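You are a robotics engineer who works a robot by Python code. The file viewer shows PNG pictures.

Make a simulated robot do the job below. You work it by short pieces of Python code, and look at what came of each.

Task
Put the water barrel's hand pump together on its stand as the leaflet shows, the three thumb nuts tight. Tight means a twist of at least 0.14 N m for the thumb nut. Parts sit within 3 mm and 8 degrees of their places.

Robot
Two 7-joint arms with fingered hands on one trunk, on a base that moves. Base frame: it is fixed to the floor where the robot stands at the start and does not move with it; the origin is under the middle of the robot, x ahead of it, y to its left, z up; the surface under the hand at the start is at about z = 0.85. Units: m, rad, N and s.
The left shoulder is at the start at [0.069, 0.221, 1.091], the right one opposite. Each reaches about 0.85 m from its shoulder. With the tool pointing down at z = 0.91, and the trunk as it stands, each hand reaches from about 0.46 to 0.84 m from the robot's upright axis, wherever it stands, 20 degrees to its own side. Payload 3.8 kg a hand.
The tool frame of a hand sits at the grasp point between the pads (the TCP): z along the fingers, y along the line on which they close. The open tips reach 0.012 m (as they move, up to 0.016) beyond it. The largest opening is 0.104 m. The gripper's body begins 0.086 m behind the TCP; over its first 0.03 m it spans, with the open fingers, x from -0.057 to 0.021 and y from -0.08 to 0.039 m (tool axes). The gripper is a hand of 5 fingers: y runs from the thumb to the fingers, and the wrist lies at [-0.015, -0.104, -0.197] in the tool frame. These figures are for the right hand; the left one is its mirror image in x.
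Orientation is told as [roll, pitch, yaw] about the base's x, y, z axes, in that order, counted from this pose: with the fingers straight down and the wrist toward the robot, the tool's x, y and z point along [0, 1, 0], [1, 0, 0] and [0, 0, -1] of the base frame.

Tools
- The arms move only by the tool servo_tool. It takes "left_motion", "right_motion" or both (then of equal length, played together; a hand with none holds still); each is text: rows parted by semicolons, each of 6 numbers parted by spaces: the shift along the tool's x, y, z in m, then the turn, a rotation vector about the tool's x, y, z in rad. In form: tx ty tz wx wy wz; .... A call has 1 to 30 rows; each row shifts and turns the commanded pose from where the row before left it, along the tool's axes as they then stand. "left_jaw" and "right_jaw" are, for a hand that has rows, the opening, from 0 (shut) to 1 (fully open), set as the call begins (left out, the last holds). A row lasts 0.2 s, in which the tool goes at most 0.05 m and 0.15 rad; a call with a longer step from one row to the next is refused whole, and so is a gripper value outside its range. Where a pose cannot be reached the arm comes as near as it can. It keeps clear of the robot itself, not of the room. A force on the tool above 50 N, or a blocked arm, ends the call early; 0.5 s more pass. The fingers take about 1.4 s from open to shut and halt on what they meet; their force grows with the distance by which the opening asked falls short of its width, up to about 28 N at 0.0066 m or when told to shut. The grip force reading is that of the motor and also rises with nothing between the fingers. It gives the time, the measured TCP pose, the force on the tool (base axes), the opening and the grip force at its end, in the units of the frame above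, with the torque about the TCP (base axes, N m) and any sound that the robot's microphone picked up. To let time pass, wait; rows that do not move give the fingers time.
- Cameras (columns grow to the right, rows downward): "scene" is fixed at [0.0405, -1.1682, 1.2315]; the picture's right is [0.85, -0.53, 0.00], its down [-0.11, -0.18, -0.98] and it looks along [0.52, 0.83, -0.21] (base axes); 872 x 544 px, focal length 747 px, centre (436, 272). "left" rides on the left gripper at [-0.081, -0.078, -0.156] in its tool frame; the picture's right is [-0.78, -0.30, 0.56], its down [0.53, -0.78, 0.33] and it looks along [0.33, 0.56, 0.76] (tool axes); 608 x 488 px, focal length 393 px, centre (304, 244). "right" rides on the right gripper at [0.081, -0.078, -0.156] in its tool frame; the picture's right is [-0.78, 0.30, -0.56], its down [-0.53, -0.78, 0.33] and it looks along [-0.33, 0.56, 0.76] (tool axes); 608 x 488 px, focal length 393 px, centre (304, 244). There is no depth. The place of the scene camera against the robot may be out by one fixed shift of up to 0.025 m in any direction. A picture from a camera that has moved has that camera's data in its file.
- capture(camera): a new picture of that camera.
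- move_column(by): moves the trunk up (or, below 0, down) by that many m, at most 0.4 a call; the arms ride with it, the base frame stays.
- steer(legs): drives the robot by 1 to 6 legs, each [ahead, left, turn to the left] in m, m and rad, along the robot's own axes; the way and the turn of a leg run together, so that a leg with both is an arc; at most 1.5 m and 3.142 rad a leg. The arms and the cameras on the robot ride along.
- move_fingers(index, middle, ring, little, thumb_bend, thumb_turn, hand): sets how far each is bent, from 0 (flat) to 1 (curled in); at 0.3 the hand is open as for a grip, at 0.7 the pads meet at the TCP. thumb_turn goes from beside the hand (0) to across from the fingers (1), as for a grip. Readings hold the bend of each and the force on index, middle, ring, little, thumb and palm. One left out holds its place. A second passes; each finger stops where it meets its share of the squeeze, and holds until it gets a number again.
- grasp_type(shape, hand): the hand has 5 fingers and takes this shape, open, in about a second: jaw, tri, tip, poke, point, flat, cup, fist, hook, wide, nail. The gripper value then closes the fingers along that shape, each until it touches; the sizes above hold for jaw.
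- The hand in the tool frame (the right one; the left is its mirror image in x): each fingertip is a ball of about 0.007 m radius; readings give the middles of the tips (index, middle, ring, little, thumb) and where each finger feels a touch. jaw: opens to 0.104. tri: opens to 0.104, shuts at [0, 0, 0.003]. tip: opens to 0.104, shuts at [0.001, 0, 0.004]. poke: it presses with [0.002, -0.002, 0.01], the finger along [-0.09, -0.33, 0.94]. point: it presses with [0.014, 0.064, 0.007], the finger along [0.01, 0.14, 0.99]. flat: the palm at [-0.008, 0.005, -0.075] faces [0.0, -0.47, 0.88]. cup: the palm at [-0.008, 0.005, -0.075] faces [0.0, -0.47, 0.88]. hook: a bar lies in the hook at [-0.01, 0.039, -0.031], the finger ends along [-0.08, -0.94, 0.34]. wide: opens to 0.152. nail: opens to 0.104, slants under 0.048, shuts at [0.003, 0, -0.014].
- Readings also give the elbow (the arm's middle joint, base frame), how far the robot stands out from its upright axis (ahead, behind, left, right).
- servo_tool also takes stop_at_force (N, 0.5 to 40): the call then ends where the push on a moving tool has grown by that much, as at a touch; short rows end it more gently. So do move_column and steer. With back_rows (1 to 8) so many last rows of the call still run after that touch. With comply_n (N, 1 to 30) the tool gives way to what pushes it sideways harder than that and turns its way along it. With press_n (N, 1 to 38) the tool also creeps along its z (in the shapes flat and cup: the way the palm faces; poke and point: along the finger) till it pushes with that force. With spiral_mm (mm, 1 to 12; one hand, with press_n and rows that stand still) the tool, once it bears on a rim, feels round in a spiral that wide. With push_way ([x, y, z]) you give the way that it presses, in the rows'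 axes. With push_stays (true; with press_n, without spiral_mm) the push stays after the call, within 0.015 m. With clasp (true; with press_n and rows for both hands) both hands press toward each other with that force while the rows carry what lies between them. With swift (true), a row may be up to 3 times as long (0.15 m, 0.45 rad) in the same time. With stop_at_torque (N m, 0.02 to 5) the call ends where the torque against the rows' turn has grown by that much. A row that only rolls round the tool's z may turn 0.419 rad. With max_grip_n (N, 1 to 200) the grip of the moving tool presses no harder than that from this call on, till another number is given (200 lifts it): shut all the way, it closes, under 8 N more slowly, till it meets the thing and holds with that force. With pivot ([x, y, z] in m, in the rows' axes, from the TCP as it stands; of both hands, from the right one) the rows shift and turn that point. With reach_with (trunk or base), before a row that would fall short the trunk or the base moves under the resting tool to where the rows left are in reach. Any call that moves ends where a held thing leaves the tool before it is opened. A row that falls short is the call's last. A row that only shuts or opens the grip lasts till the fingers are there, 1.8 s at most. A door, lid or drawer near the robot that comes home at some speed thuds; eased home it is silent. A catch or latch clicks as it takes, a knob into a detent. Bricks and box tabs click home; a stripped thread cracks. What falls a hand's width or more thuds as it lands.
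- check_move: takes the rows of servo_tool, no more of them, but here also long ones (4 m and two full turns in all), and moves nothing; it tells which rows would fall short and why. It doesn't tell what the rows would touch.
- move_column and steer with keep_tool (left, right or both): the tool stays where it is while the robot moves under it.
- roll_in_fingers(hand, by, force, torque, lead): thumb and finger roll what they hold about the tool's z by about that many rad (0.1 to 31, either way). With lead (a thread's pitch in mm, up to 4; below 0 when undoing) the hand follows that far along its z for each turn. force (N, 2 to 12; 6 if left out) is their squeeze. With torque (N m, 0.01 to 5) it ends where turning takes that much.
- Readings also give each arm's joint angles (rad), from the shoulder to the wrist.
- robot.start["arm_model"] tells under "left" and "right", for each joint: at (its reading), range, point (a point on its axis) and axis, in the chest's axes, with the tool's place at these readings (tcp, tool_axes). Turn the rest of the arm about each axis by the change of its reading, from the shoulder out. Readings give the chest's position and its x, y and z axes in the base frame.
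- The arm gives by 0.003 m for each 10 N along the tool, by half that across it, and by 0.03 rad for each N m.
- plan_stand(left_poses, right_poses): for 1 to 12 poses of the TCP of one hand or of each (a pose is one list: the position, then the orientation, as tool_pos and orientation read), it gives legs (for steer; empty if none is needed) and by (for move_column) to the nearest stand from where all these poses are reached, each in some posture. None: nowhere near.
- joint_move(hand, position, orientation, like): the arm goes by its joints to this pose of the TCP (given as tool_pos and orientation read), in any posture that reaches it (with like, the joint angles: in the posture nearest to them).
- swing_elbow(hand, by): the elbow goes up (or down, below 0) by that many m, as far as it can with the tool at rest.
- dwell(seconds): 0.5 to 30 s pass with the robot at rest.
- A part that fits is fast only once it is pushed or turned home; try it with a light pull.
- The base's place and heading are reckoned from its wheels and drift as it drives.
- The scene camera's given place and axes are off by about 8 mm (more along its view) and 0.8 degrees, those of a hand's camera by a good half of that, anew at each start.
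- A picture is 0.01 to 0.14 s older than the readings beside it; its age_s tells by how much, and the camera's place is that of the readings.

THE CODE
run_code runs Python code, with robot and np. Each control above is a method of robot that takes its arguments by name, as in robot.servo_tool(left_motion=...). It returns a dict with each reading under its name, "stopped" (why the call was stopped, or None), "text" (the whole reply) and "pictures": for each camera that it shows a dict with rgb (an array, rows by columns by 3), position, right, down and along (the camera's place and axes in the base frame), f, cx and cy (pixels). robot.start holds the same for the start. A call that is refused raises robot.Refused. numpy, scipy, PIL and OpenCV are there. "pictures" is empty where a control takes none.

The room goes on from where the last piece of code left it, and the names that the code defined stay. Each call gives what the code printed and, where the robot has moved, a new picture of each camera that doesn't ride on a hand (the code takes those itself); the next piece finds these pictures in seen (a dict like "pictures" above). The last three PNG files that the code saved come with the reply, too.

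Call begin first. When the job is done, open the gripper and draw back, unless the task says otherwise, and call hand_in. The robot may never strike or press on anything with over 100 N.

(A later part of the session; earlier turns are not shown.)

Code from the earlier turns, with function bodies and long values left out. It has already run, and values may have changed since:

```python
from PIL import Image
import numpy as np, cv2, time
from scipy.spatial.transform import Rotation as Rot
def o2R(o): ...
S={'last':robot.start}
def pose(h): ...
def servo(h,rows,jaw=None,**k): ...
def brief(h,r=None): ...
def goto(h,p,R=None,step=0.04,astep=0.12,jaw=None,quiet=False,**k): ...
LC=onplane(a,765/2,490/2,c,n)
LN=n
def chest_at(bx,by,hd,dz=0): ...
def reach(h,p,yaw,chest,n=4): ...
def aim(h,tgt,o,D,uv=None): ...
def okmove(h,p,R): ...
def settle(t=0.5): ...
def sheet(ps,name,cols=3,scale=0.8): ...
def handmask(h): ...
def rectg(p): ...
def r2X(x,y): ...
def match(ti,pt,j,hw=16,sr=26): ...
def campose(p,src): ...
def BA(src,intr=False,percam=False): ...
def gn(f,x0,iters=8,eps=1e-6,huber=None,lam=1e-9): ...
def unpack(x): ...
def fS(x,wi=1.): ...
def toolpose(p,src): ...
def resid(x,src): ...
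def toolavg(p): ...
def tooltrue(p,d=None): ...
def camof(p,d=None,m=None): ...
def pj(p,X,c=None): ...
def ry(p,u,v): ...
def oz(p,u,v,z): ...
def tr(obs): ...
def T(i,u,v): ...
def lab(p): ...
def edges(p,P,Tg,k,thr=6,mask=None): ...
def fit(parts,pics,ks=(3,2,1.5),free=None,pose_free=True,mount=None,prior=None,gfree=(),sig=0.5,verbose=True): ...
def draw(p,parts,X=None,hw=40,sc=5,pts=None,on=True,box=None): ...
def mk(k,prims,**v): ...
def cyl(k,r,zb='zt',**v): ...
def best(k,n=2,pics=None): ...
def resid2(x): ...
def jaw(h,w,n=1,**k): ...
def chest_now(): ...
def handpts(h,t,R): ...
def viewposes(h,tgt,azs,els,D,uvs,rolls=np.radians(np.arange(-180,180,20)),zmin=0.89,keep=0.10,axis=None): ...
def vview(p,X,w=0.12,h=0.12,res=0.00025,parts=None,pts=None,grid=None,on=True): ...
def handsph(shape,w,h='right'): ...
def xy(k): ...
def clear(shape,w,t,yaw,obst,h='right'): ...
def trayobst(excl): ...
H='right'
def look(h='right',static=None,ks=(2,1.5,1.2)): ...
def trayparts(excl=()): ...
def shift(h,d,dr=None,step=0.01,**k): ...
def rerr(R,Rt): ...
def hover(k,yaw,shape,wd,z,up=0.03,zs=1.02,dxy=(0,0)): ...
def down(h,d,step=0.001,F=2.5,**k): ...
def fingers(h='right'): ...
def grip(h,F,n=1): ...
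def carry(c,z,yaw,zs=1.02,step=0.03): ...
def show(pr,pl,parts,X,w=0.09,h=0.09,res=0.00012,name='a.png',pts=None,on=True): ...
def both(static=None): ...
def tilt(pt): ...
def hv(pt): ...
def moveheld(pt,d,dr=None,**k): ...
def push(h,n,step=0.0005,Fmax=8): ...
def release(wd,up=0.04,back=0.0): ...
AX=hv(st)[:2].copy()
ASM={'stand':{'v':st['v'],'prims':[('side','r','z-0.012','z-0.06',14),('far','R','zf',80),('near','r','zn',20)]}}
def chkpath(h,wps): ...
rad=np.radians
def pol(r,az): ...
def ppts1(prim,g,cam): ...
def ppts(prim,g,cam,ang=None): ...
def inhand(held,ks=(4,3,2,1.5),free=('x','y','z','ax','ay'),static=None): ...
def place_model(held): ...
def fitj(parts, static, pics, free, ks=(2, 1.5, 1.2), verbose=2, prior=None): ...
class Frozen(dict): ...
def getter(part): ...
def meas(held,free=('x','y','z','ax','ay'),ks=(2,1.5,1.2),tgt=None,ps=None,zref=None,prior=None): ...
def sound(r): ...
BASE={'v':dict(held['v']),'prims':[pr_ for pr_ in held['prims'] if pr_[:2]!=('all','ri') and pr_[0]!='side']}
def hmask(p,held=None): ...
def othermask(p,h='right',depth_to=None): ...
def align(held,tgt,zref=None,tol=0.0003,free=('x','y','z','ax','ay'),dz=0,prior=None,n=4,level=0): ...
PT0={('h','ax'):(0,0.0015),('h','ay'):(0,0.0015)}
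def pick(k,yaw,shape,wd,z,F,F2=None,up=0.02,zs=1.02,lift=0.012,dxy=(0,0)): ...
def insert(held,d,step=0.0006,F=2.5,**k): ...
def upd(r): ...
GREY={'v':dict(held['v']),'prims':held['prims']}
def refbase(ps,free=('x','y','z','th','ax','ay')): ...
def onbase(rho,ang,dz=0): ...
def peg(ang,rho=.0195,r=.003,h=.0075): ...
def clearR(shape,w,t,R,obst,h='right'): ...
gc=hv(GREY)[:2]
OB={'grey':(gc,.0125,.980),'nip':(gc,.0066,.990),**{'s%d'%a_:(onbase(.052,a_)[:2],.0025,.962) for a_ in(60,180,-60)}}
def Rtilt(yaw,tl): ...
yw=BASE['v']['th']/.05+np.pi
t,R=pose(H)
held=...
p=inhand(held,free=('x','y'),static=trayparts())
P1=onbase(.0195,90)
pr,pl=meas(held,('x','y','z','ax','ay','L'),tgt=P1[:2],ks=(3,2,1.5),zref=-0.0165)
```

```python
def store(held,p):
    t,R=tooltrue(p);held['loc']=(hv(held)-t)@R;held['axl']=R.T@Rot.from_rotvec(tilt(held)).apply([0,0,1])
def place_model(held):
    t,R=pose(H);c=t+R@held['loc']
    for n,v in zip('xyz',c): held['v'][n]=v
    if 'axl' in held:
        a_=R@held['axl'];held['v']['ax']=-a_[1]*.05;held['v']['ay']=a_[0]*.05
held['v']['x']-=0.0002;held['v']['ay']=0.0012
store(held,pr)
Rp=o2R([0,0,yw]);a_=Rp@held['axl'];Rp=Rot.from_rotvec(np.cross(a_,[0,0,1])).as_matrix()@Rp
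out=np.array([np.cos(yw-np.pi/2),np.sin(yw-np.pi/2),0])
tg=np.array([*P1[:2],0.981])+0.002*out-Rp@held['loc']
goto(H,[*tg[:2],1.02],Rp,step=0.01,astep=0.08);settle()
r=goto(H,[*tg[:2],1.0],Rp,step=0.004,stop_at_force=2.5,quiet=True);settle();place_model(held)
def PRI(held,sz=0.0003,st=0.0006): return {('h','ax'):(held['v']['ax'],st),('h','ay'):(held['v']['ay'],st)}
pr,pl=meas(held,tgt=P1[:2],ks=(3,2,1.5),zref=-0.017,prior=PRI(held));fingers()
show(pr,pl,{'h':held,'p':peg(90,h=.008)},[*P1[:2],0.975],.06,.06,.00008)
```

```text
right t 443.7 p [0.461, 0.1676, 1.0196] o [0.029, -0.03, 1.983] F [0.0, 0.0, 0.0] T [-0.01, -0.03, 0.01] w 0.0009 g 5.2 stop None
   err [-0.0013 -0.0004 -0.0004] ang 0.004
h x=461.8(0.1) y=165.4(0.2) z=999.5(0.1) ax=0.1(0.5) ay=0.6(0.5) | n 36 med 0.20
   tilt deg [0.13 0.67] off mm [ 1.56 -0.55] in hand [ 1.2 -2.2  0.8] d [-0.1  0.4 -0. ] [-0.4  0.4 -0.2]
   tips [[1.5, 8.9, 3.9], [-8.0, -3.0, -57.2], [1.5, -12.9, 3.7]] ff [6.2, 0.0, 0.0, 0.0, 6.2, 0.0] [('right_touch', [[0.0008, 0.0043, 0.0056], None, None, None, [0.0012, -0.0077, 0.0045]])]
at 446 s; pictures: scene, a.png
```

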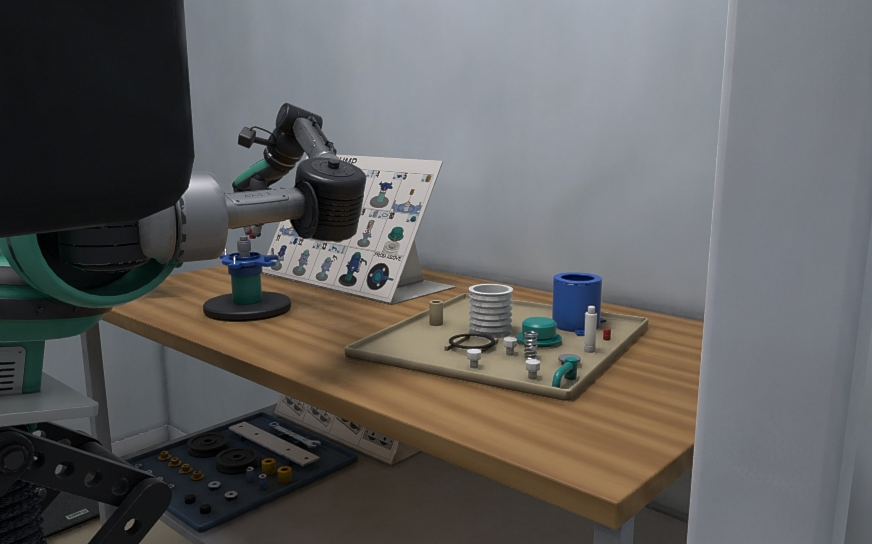

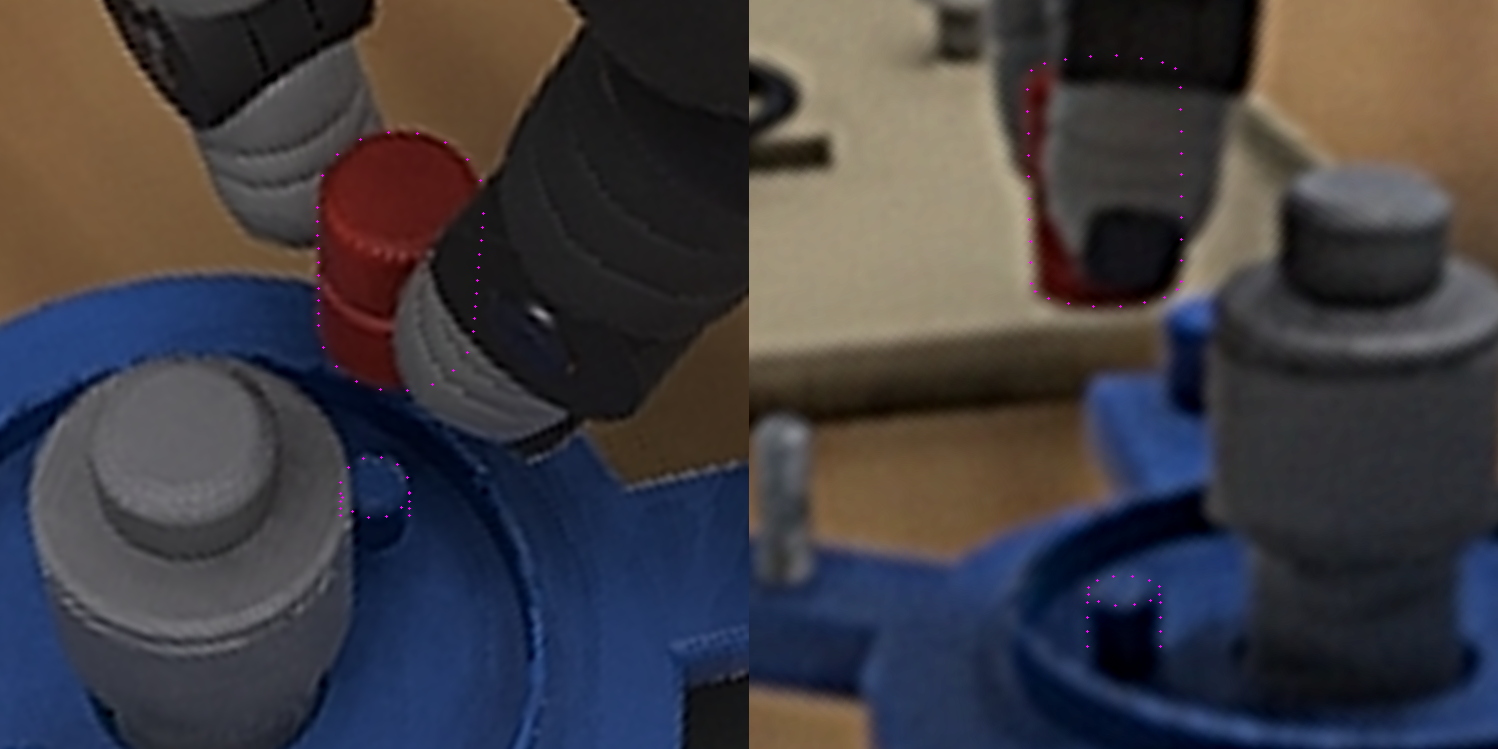

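```python
pg=peg(90,h=.008);fit({'p':pg},[pr,pl],pose_free=False,free=('x','y'),verbose=2);print((hv(pg)-P1)*1000)
T1=(hv(pg)[:2]+P1[:2])/2
moveheld(held,[*(-held['off']+0.001*out[:2]),0])
r=down(H,0.022,0.002,2);settle();brief(H);held['v']['z']-=0.022
pr,pl=meas(held,tgt=T1,ks=(3,2,1.5),zref=-0.017,prior=PRI(held));fingers()
pr,pl=align(held,T1,-0.017,prior=PRI(held),tol=0.0004,n=3,dz=-0.001)
show(pr,pl,{'h':held,'p':pg},[*P1[:2],0.965],.05,.05,.00007)
```

```text
p        x=459.8(0.1) y=166.4(0.1) z=956.2 r=3.0 | n 32 med 0.33
[-0.1915  0.3929  8.    ]
right t 450.0 p [0.4625, 0.1695, 0.9776] o [0.036, -0.032, 1.981] F [-0.9, -1.0, -0.7] T [0.02, -0.01, -0.01] w 0.0021 g 4.8 stop None
h x=462.2(0.1) y=166.8(0.2) z=978.2(0.2) ax=0.2(0.6) ay=0.6(0.5) | n 30 med 0.38
   tilt deg [0.18 0.66] off mm [2.08 0.72] in hand [ 0.7 -2.   0.2] d [-0.2 -0.4  0.5] [-0.5  0.4 -0.1]
   tips [[1.5, 8.9, 3.9], [-8.2, -1.1, -57.3], [1.5, -12.9, 3.7]] ff [6.8, 0.0, 0.0, 0.0, 6.8, 0.0] [('right_touch', [[0.001, 0.0044, 0.0056], None, None, None, [0.0006, -0.0068, 0.004]])]
h x=460.0(0.1) y=166.5(0.2) z=977.2(0.2) ax=0.2(0.6) ay=0.7(0.5) | n 30 med 0.25
   tilt deg [0.27 0.84] off mm [-0.17  0.4 ] in hand [ 0.5 -1.7  0.6] d [ 0.2  0.8 -0. ] [-0.4  0.4 -0.1]
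h x=460.7(0.1) y=166.3(0.2) z=976.6(0.2) ax=0.3(0.6) ay=0.7(0.5) | n 27 med 0.28
   tilt deg [0.29 0.82] off mm [0.52 0.23] in hand [ 0.2 -1.8  0.4] d [ 0.2 -0.5  0.2] [-0.4  0.4 -0.1]
h x=460.4(0.1) y=165.6(0.2) z=977.4(0.2) ax=0.3(0.6) ay=0.8(0.5) | n 29 med 0.25
   tilt deg [0.3  0.92] off mm [ 0.17 -0.46] in hand [ 0.3 -1.8  0.3] d [-1.  -0.5  0.1] [-0.4  0.4 -0.1]
at 453 s; pictures: scene, a.png
```

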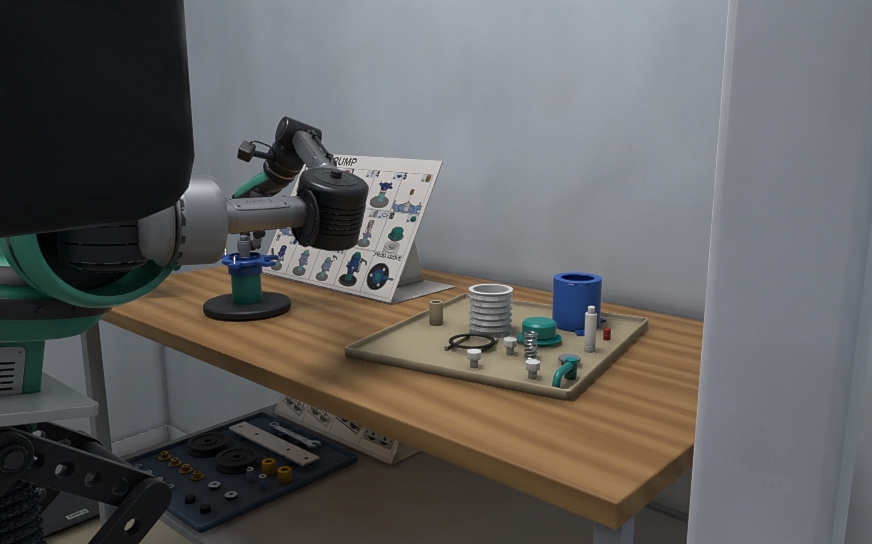

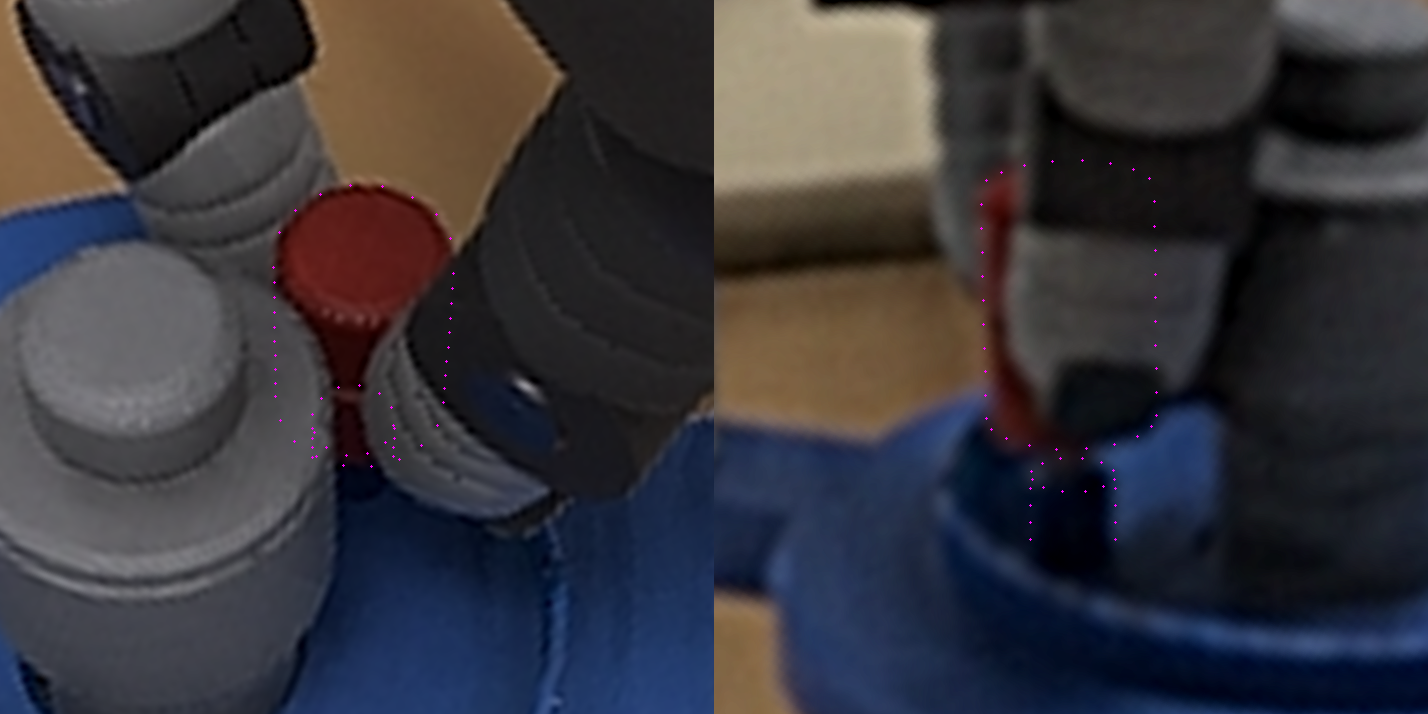

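```python
moveheld(held,[-0.0001,0.0003,-0.002])
insert(held,0.012,0.0005,2.5)
pr,pl=meas(held,tgt=T1,ks=(3,2,1.5),zref=-0.017,prior=PRI(held))
show(pr,pl,{'h':held},[*P1[:2],0.96],.05,.05,.00007)
```

```text
right t 457.0 p [0.4586, 0.1672, 0.9722] o [0.036, -0.032, 1.981] F [0.2, -0.8, 1.2] T [-0.01, 0.01, 0.0] w 0.0019 g 5.0 stop None
   tips [[1.5, 8.9, 3.9], [-8.2, -1.1, -57.3], [-0.1, -11.8, 3.8]] ff [6.7, 0.0, 0.1, 0.0, 6.9, 0.0] [('right_touch', [[0.001, 0.0052, 0.0055], None, None, None, [-0.0004, -0.0067, 0.0037]])]
went 2.0 mm [] stopped
h x=459.4(0.2) y=166.6(0.2) z=972.2(0.2) ax=0.3(0.6) ay=0.7(0.6) | n 29 med 0.34
   tilt deg [0.32 0.75] off mm [-0.73  0.52] in hand [ 0.7 -1.2  0.7] d [0.2 0.7 0.8] [-0.2  0.3 -0.5]
at 457 s; pictures: scene, a.png
```

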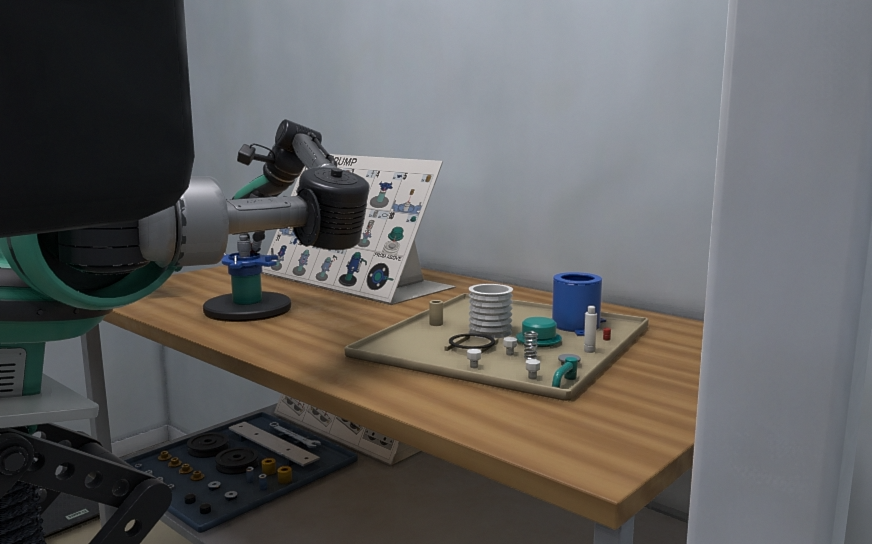

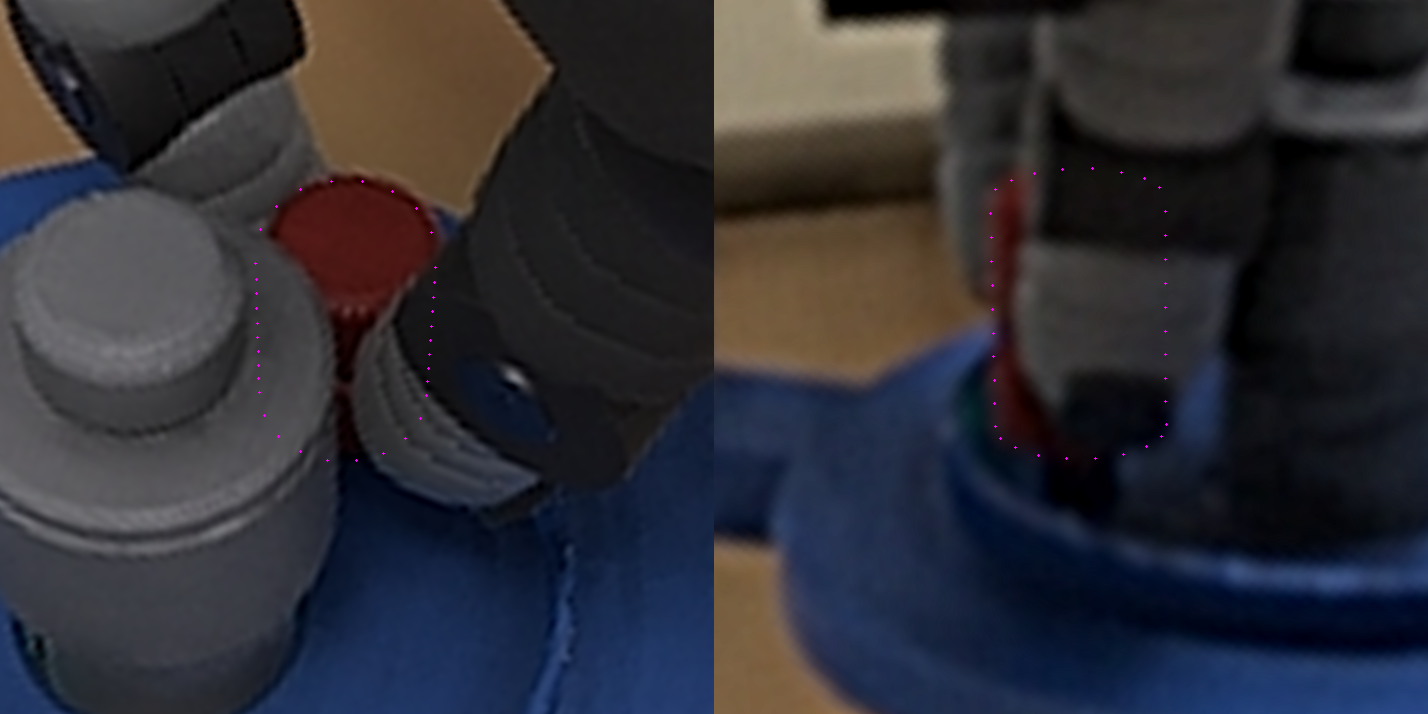

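```python
moveheld(held,[0.0008,-0.0004,0.0003]);brief(H)
insert(held,0.009,0.0005,2.5)
pr,pl=meas(held,tgt=T1,ks=(3,2,1.5),zref=-0.017,prior=PRI(held))
show(pr,pl,{'h':held},[*P1[:2],0.96],.05,.05,.00007)
```

```text
right t 458.0 p [0.4595, 0.1663, 0.9729] o [0.036, -0.032, 1.981] F [-0.9, 0.6, 0.6] T [0.04, 0.02, 0.01] w 0.0019 g 5.2 stop None
right t 460.2 p [0.4597, 0.1665, 0.9726] o [0.036, -0.032, 1.981] F [0.8, -0.1, 1.3] T [0.04, -0.01, 0.01] w 0.0019 g 4.8 stop None
   tips [[1.5, 8.9, 3.9], [-8.2, -1.1, -57.3], [-0.1, -11.8, 3.8]] ff [7.0, 0.1, 0.0, 0.0, 7.0, 0.0] [('right_touch', [[-0.0002, 0.0046, 0.0048], None, None, None, [0.0006, -0.0066, 0.0036]])]
went 0.3 mm [] stopped
h x=460.1(0.2) y=166.4(0.2) z=971.9(0.2) ax=0.3(0.6) ay=0.7(0.5) | n 27 med 0.24
   tilt deg [0.33 0.83] off mm [-0.03  0.3 ] in hand [-0.3 -0.3  1.8] d [ 0.1 -0.1  0.7] [-0.4  0.6 -0.5]
at 460 s; pictures: scene, a.png
```

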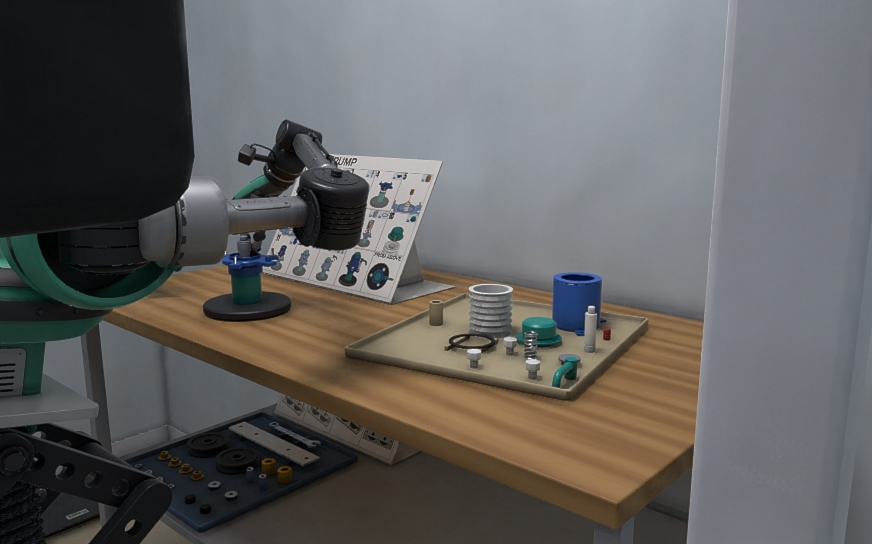

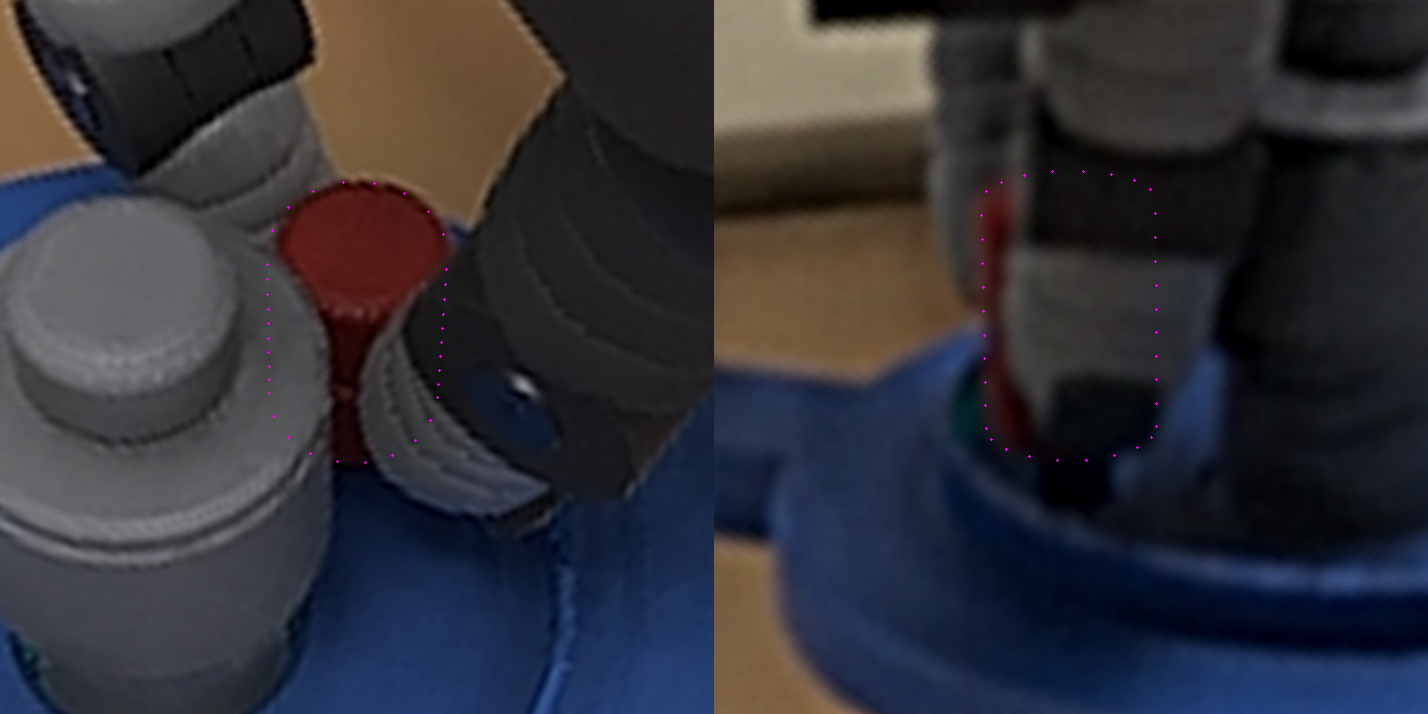

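```python
Bt={'v':dict(BASE['v']),'prims':BASE['prims']}
fitj({'b':Bt},{'stand':ASM['stand']},[pr,pl],('x','y','z','th','ax','ay'));print((hv(Bt)-hv(BASE))*1000,np.degrees((Bt['v']['th']-BASE['v']['th'])/.05),np.degrees(tilt(Bt)))
show(pr,pl,{'b':Bt,'p':pg,'h':held},[*P1[:2],0.96],.11,.11,.00013)
print(S['last']['text'])
```

```text
b x=442.2(0.1) y=157.8(0.2) z=948.1(0.2) th=-57.1(0.1) ax=-0.3(0.1) ay=0.5(0.1) | n 255 med 0.33
[ 0.111  -0.4294 -0.1285] 1.1025598636513416 [-0.329   0.5765  0.    ]
time_s: 460.2
left_tool_pos: [0.3463, 0.2808, 0.9909]
left_orientation: [-0.426, 1.493, 1.351]
left_force: [-0.4, -0.3, -0.1]
left_mean force: [-0.04, 0.03, 0.11]
left_torque: [-0.01, 0.01, 0.01]
left_width: 0.0959
left_finger_force: 0.1
left_shape: fist
left_bend: [1.0, 1.0, 1.0, 1.0, 0.85, 0.84]
left_finger forces: [0.0, 0.0, 0.0, 0.0, 0.1, 0.0]
left_fingertips: [[-0.0053, -0.0062, -0.0582], [0.0086, -0.0069, -0.0581], [0.0256, -0.0098, -0.0633], [0.0375, -0.0103, -0.0667], [-0.0203, 0.0181, -0.0198]]
left_joint angles: [1.902, 1.604, -1.653, 1.864, 2.423, -1.452, 1.693]
left_elbow: [-0.0354, 0.4202, 1.0935]
right_tool_pos: [0.4597, 0.1665, 0.9726]
right_orientation: [0.036, -0.032, 1.981]
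right_force: [0.8, -0.1, 1.3]
right_mean force: [-0.01, -0.12, 1.79]
right_torque: [0.04, -0.01, 0.01]
right_width: 0.0019
right_finger_force: 4.8
right_shape: tip
right_bend: [0.66, 1.0, 1.0, 1.0, 0.68, 1.0]
right_finger forces: [7.0, 0.1, 0.0, 0.0, 7.0, 0.0]
right_fingertips: [[0.0015, 0.0089, 0.0039], [-0.0082, -0.0011, -0.0573], [-0.0254, -0.0051, -0.0645], [-0.0368, -0.0055, -0.0689], [-0.0001, -0.0118, 0.0038]]
right_touch: [[-0.0002, 0.0046, 0.0048], -, -, -, [0.0006, -0.0066, 0.0036]]
right_joint angles: [1.714, 0.216, -1.279, 1.363, 1.836, -1.265, -0.562]
right_elbow: [0.4471, -0.233, 1.0881]
trunk travel left (down, up): [-0.178, 0.279]
robot x, y, heading: [0.0268, -0.0947, 0.295]
stands out: [0.576, 0.344, 0.572, 0.339]
chest position: [0.0565, -0.086, 1.1008]
chest axes: [[0.9371, 0.2846, -0.2023], [-0.2906, 0.9568, -0.0001], [0.1935, 0.0589, 0.9793]]
at 460 s; pictures: a.png
```

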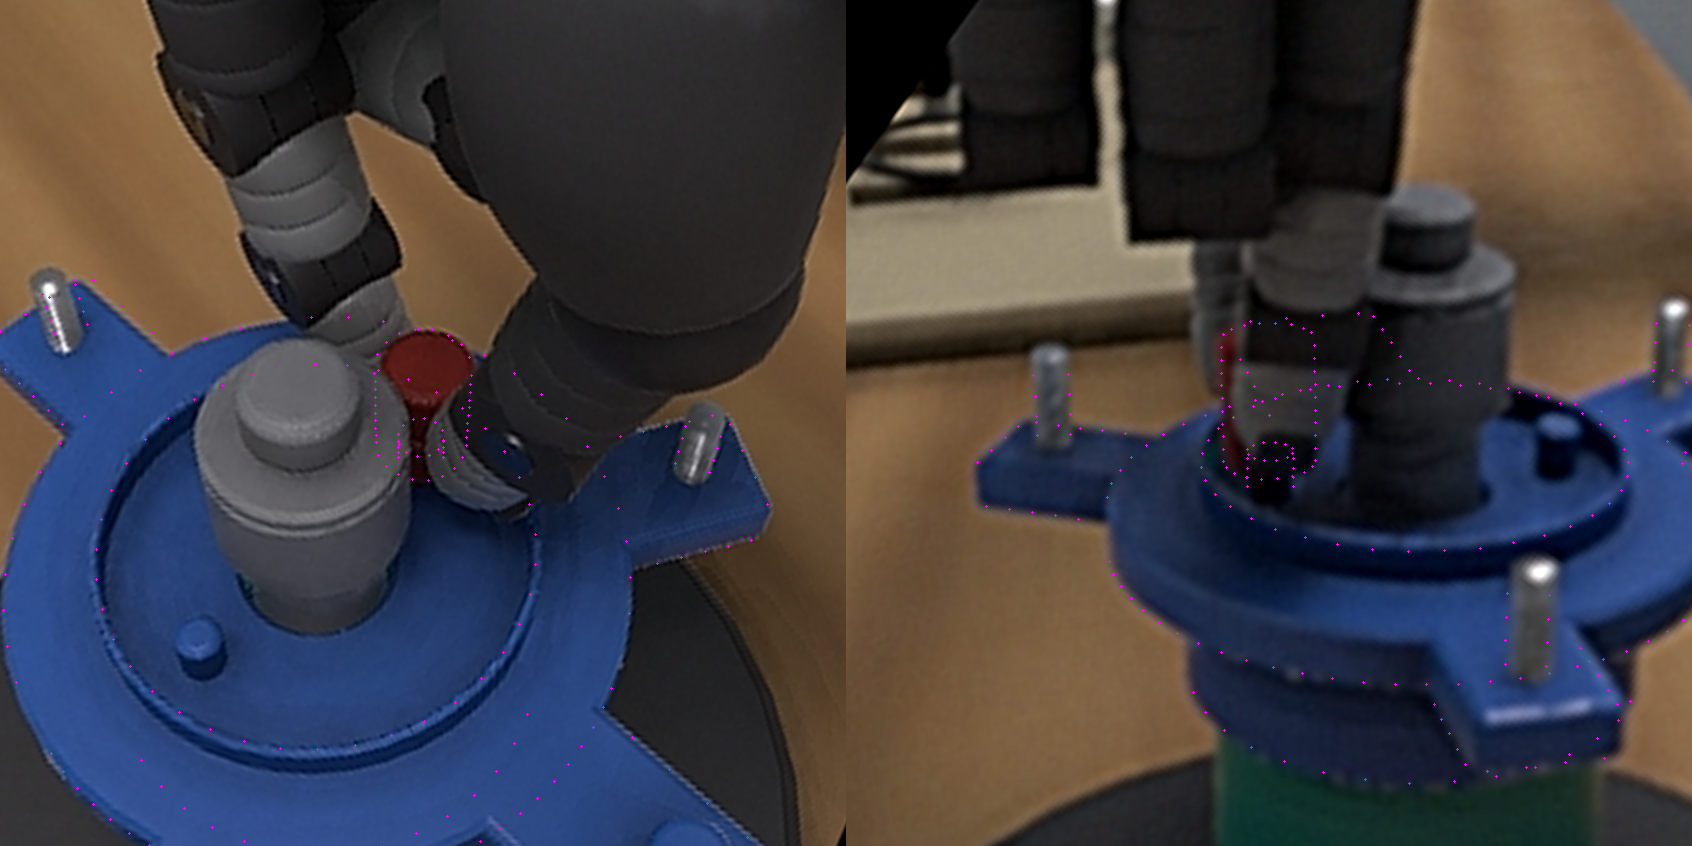

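```python
def push(h,n,step=0.0005,Fmax=8):
    for i in range(n):
        t,R=pose(h);r=servo(h,[np.r_[R.T@[0,0,-step],0,0,0]]+[np.zeros(6)]*3);F=r.get(h+'_mean force',r[h+'_force'])
        print('  p %s F %s'%(r[h+'_tool_pos'],F),r['stopped'] or '')
        if F[2]>Fmax or r['stopped'] or sound(r): break
push(H,8,0.0007,5.5);fingers()
pr,pl=meas(held,tgt=T1,ks=(3,2,1.5),zref=-0.017,prior=PRI(held))
show(pr,pl,{'h':held},[*P1[:2],0.96],.05,.05,.00007)
```

```text
p [0.4597, 0.1665, 0.9726] F [0.03, -0.02, 1.14] 
  p [0.4611, 0.1662, 0.9716] F [-0.05, -0.1, 2.41] 
  p [0.4612, 0.1663, 0.9711] F [-0.01, -0.02, 3.78] 
  p [0.4593, 0.1653, 0.9707] F [0.12, -0.24, 3.91] 
  p [0.4593, 0.1654, 0.9706] F [-0.01, -0.17, 4.63] 
  p [0.4596, 0.1668, 0.9708] F [0.28, -0.31, 5.11] 
  p [0.4594, 0.1668, 0.9704] F [0.06, -0.54, 5.19] 
  p [0.4606, 0.1668, 0.9699] F [0.27, -0.59, 5.52] 
   tips [[1.5, 8.9, 3.9], [-8.2, -1.1, -57.3], [0.6, -12.1, 4.2]] ff [7.4, 0.0, 0.1, 0.0, 7.7, 0.0] [('right_touch', [[0.0005, 0.0056, 0.0056], None, None, None, [0.0, -0.0072, 0.0043]])]
h x=460.3(0.2) y=167.5(0.2) z=969.5(0.2) ax=0.3(0.6) ay=0.8(0.6) | n 19 med 0.35
   tilt deg [0.32 0.91] off mm [0.1  1.46] in hand [-0.6 -0.3  0.6] d [-0.6  0.8 -0.1] [-0.   0.2 -0.3]
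at 467 s; pictures: scene, a.png
```

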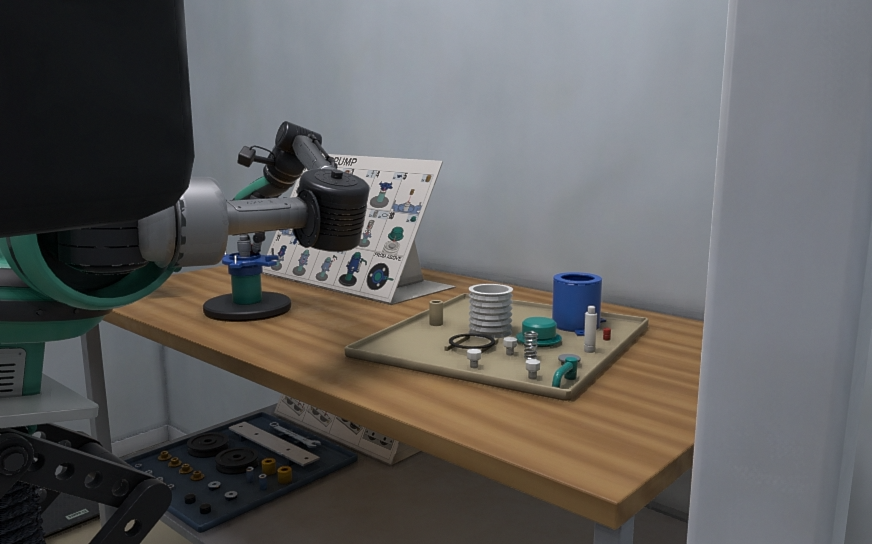

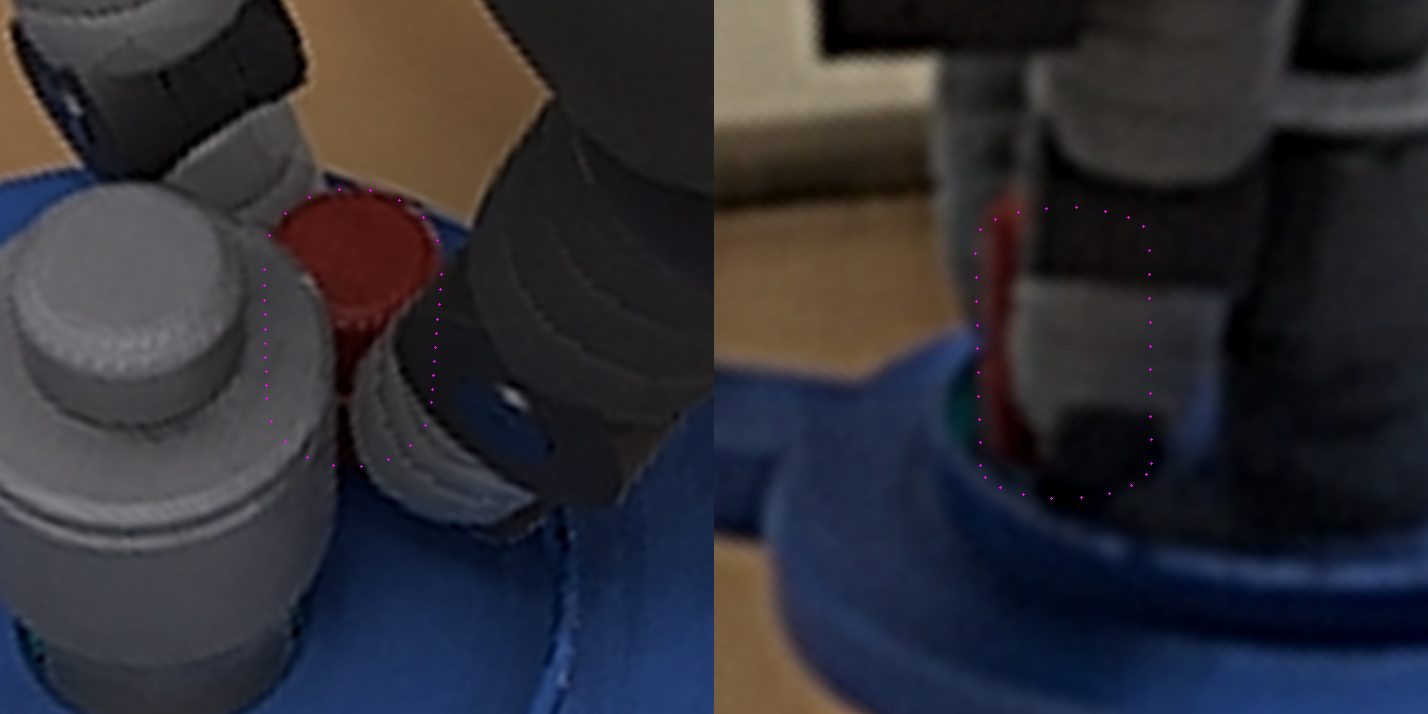

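```python
for i in range(6):
    down(H,-0.0008,0.0008,None);r=settle();print(r['right_tool_pos'],r['right_mean force'])
    if r['right_mean force'][2]<0.7: break
def viewposes2(tgt,azs,els,D,uvs,zmin=0.90,keep=0.11,m=0.15):
    VP=viewposes('left',tgt,rad(np.array(azs)),rad(np.array(els)),D,uvs,rolls=np.radians(np.arange(-180,180,10)),keep=keep,zmin=zmin,axis=AX)
    VP=[v for v in VP if v['m']>m];ql=np.array(S['last']['left_joint angles'])
    for i,v in enumerate(VP):
        v['lf']=((handpts('left',v['t'],v['R'])-LC)@LN).min();v['rot']=np.linalg.norm(rerr(v['R'],pose('left')[1]))
    return VP
def listvp(VP,n=12):
    for i,v in sorted(enumerate(VP),key=lambda a:-a[1]['m'])[:n]: print(i,round(np.degrees(v['az'])),round(np.degrees(v['el'])),v['uv'],v['t'].round(3),'m %.2f da %.3f zmin %.3f leaf %.3f rot %.2f'%(v['m'],v['da'],v['zmin'],v['lf'],v['rot']),v['elbow'].round(2))
for az in(50,60,70):
    VP=viewposes2([*P1[:2],0.96],[az],[22,30],0.28,[(470,230),(490,300),(500,380),(520,250)],m=0.05);print(az,len(VP));listvp(VP,5)
```

```text
[0.4605, 0.1668, 0.97] [0.07, -0.55, 4.61]
[0.4605, 0.1669, 0.9699] [0.31, -0.04, 4.98]
[0.4606, 0.1669, 0.9702] [-0.21, -0.22, 2.94]
[0.4597, 0.1666, 0.9701] [-0.11, -0.06, 1.65]
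[0.4597, 0.1666, 0.9701] [0.04, -0.12, 1.49]
[0.4611, 0.1666, 0.9697] [-0.44, 0.0, -0.48]
50 2
1 50 30 (500, 380) [0.501 0.297 0.956] m 0.13 da 0.139 zmin 0.912 leaf 0.050 rot 0.91 [0.24 0.34 1.11]
0 50 30 (500, 380) [0.49  0.3   0.964] m 0.08 da 0.136 zmin 0.930 leaf 0.066 rot 0.84 [0.23 0.35 1.12]
60 8
7 60 30 (500, 380) [0.486 0.301 0.951] m 0.31 da 0.138 zmin 0.902 leaf 0.068 rot 0.81 [0.19 0.38 1.11]
6 60 30 (500, 380) [0.474 0.303 0.958] m 0.24 da 0.136 zmin 0.918 leaf 0.084 rot 0.73 [0.18 0.39 1.12]
5 60 30 (500, 380) [0.462 0.303 0.968] m 0.16 da 0.133 zmin 0.934 leaf 0.094 rot 0.67 [0.18 0.39 1.12]
3 60 30 (490, 300) [0.472 0.299 0.962] m 0.14 da 0.139 zmin 0.907 leaf 0.068 rot 0.94 [0.21 0.37 1.1 ]
0 60 22 (500, 380) [0.463 0.303 0.95 ] m 0.12 da 0.140 zmin 0.913 leaf 0.064 rot 0.63 [0.19 0.38 1.11]
70 26
19 70 30 (500, 380) [0.459 0.303 0.953] m 0.41 da 0.135 zmin 0.907 leaf 0.105 rot 0.64 [0.13 0.41 1.11]
14 70 30 (490, 300) [0.454 0.299 0.958] m 0.33 da 0.138 zmin 0.902 leaf 0.091 rot 0.84 [0.15 0.4  1.1 ]
22 70 30 (500, 380) [0.446 0.303 0.961] m 0.33 da 0.132 zmin 0.923 leaf 0.123 rot 0.56 [0.13 0.41 1.11]
7 70 22 (500, 380) [0.447 0.302 0.943] m 0.32 da 0.139 zmin 0.901 leaf 0.095 rot 0.50 [0.14 0.41 1.1 ]
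18 70 30 (490, 300) [0.443 0.298 0.967] m 0.29 da 0.134 zmin 0.916 leaf 0.106 rot 0.71 [0.14 0.41 1.11]
at 473 s; pictures: scene
```

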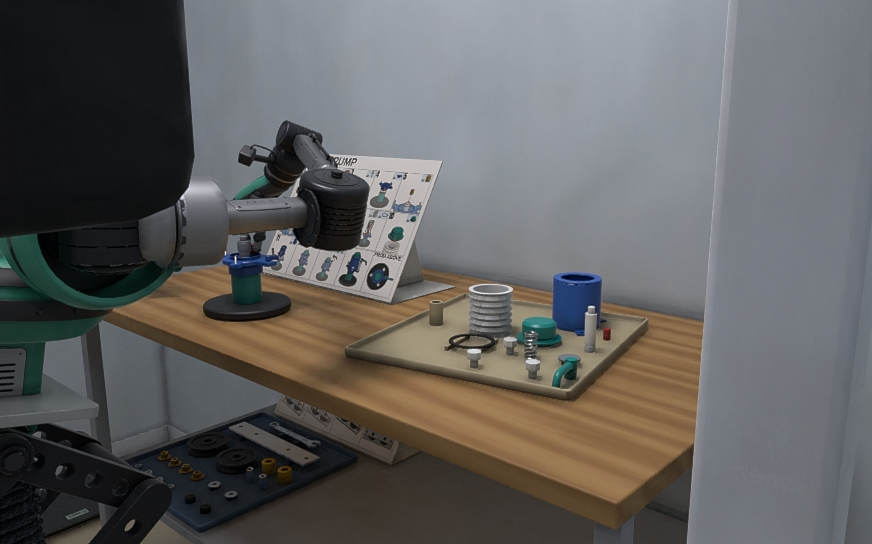

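```python
VP=viewposes2([*P1[:2],0.96],[60],[30],0.28,[(470,230),(490,300),(500,380),(520,250)],m=0.05);v=VP[6];print(v['t'],v['lf'])
TW2,RW2=v['t']+[0,0,0.004],v['R']
ok,tx=okmove('left',TW2,RW2);print(tx[:100])
if ok:
    goto('left',TW2,RW2,step=0.008,astep=0.04,stop_at_force=5);settle();brief(H)
    pr,pl=both()
    refbase((pr,pl))
    pg=peg(90,h=.008)
    show(pr,pl,{'p':pg},[*P1[:2],0.96],.06,.06,.00008)
    Image.fromarray(draw(pl,{'b':BASE},box=(0,0,608,488),sc=1.5)).save('b.png')
```

```text
[0.4864 0.3006 0.9507] 0.06774075329429469
every row is in reach
left fingertips at the last pose, as now bent (base frame): [[0.512, 0.347, 0.
left t 479.0 p [0.4863, 0.3024, 0.9552] o [-0.65, 1.089, 0.418] F [0.9, 1.0, -0.2] T [0.0, -0.02, 0.0] w 0.0959 g 0.1 stop None
   err [-0.0001  0.0018  0.0005] ang 0.003
right t 479.5 p [0.4613, 0.1666, 0.9696] o [0.035, -0.035, 1.981] F [-1.2, 0.2, 0.1] T [0.0, 0.01, 0.0] w 0.0031 g 5.5 stop None
b x=443.1(0.1) y=158.1(0.1) z=948.3(0.1) th=-57.1(0.1) ax=-0.0(0.1) ay=0.2(0.1) | n 252 med 0.29
   base off [0.7  0.43] z 0.9483 th -65.42 tilt [-0.04  0.25]
at 480 s; pictures: scene, a.png, b.png
```

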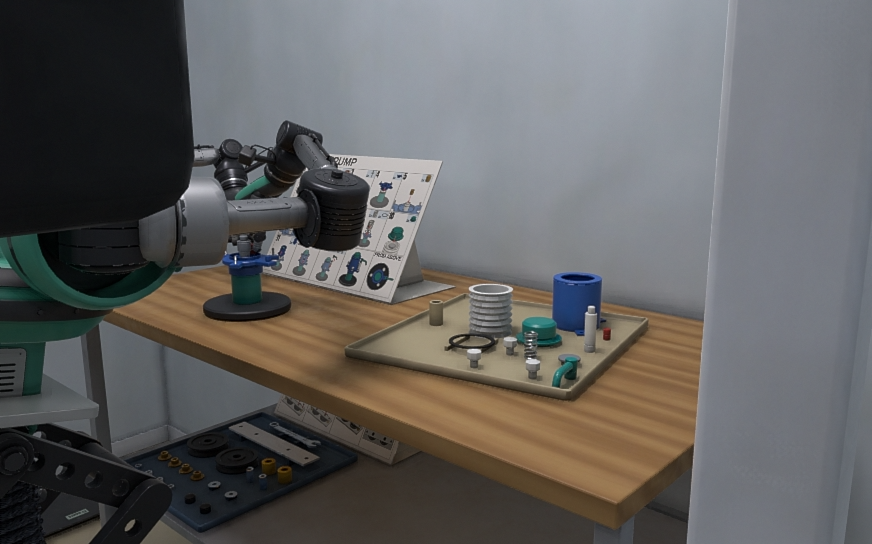

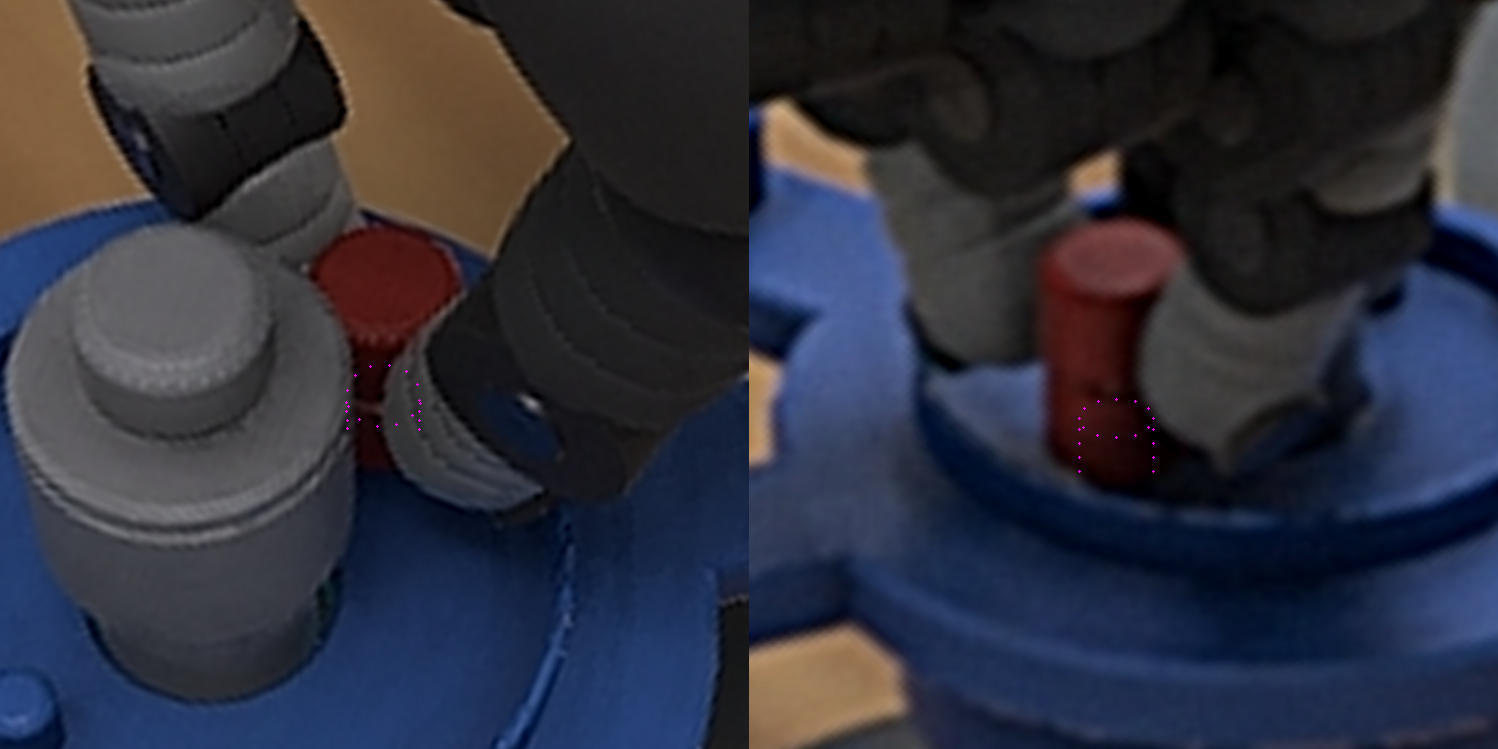

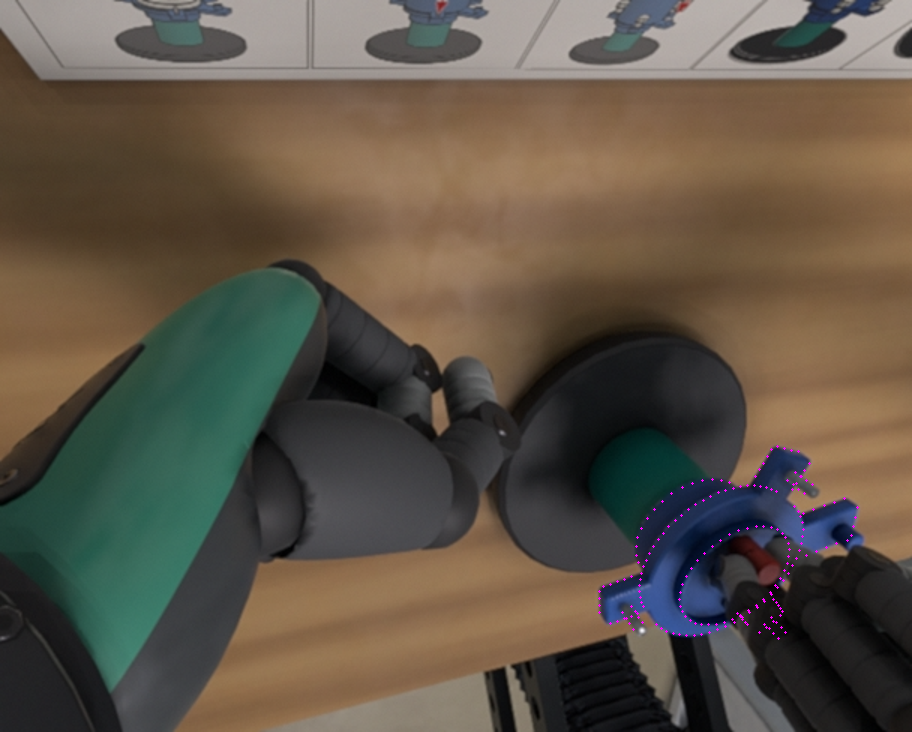

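```python
held['prims']=[('all','r','z',16),('side','r','z-0.001','z-0.013',10)];held['v'].update(z=.9705,r=.0058,ax=0,ay=0)
meas(held,tgt=hv(pg)[:2],ks=(3,2,1.5),ps=(pr,pl),prior=PT0)
jaw(H,0.018);settle(0.8);fingers()
pr,pl=meas(held,tgt=hv(pg)[:2],ks=(3,2,1.5),prior=PT0)
t,R=tooltrue(pr);e=hv(held)+[0,0,0.0008]-R@[0.0006,-0.0005,0]-t;print(e*1000)
show(pr,pl,{'h':held},[*P1[:2],0.96],.06,.06,.00008)
```

```text
h x=461.1(0.1) y=166.7(0.1) z=971.4(0.1) ax=0.3(0.9) ay=0.2(0.8) | n 32 med 0.30
   tilt deg [0.29 0.24] off mm [0.31 0.55] in hand [ 0.  -0.9 -0.5] d [-0.5  0.2  0.5] [-0.2  0.2 -0.3]
   tips [[-1.0, 16.8, 3.3], [-9.0, -2.6, -46.9], [-0.4, -17.6, 2.6]] ff [0.0, 0.0, 0.0, 0.0, 0.1, 0.0] []
h x=461.1(0.1) y=166.8(0.1) z=971.3(0.1) ax=0.4(0.8) ay=0.5(0.7) | n 49 med 0.26
   tilt deg [0.48 0.54] off mm [0.31 0.66] in hand [-0.  -0.8 -0.3] d [-0.6  0.2  0.5] [-0.2  0.2 -0.2]
[ 0.7013 -0.0063  1.0396]
at 482 s; pictures: scene, a.png
```

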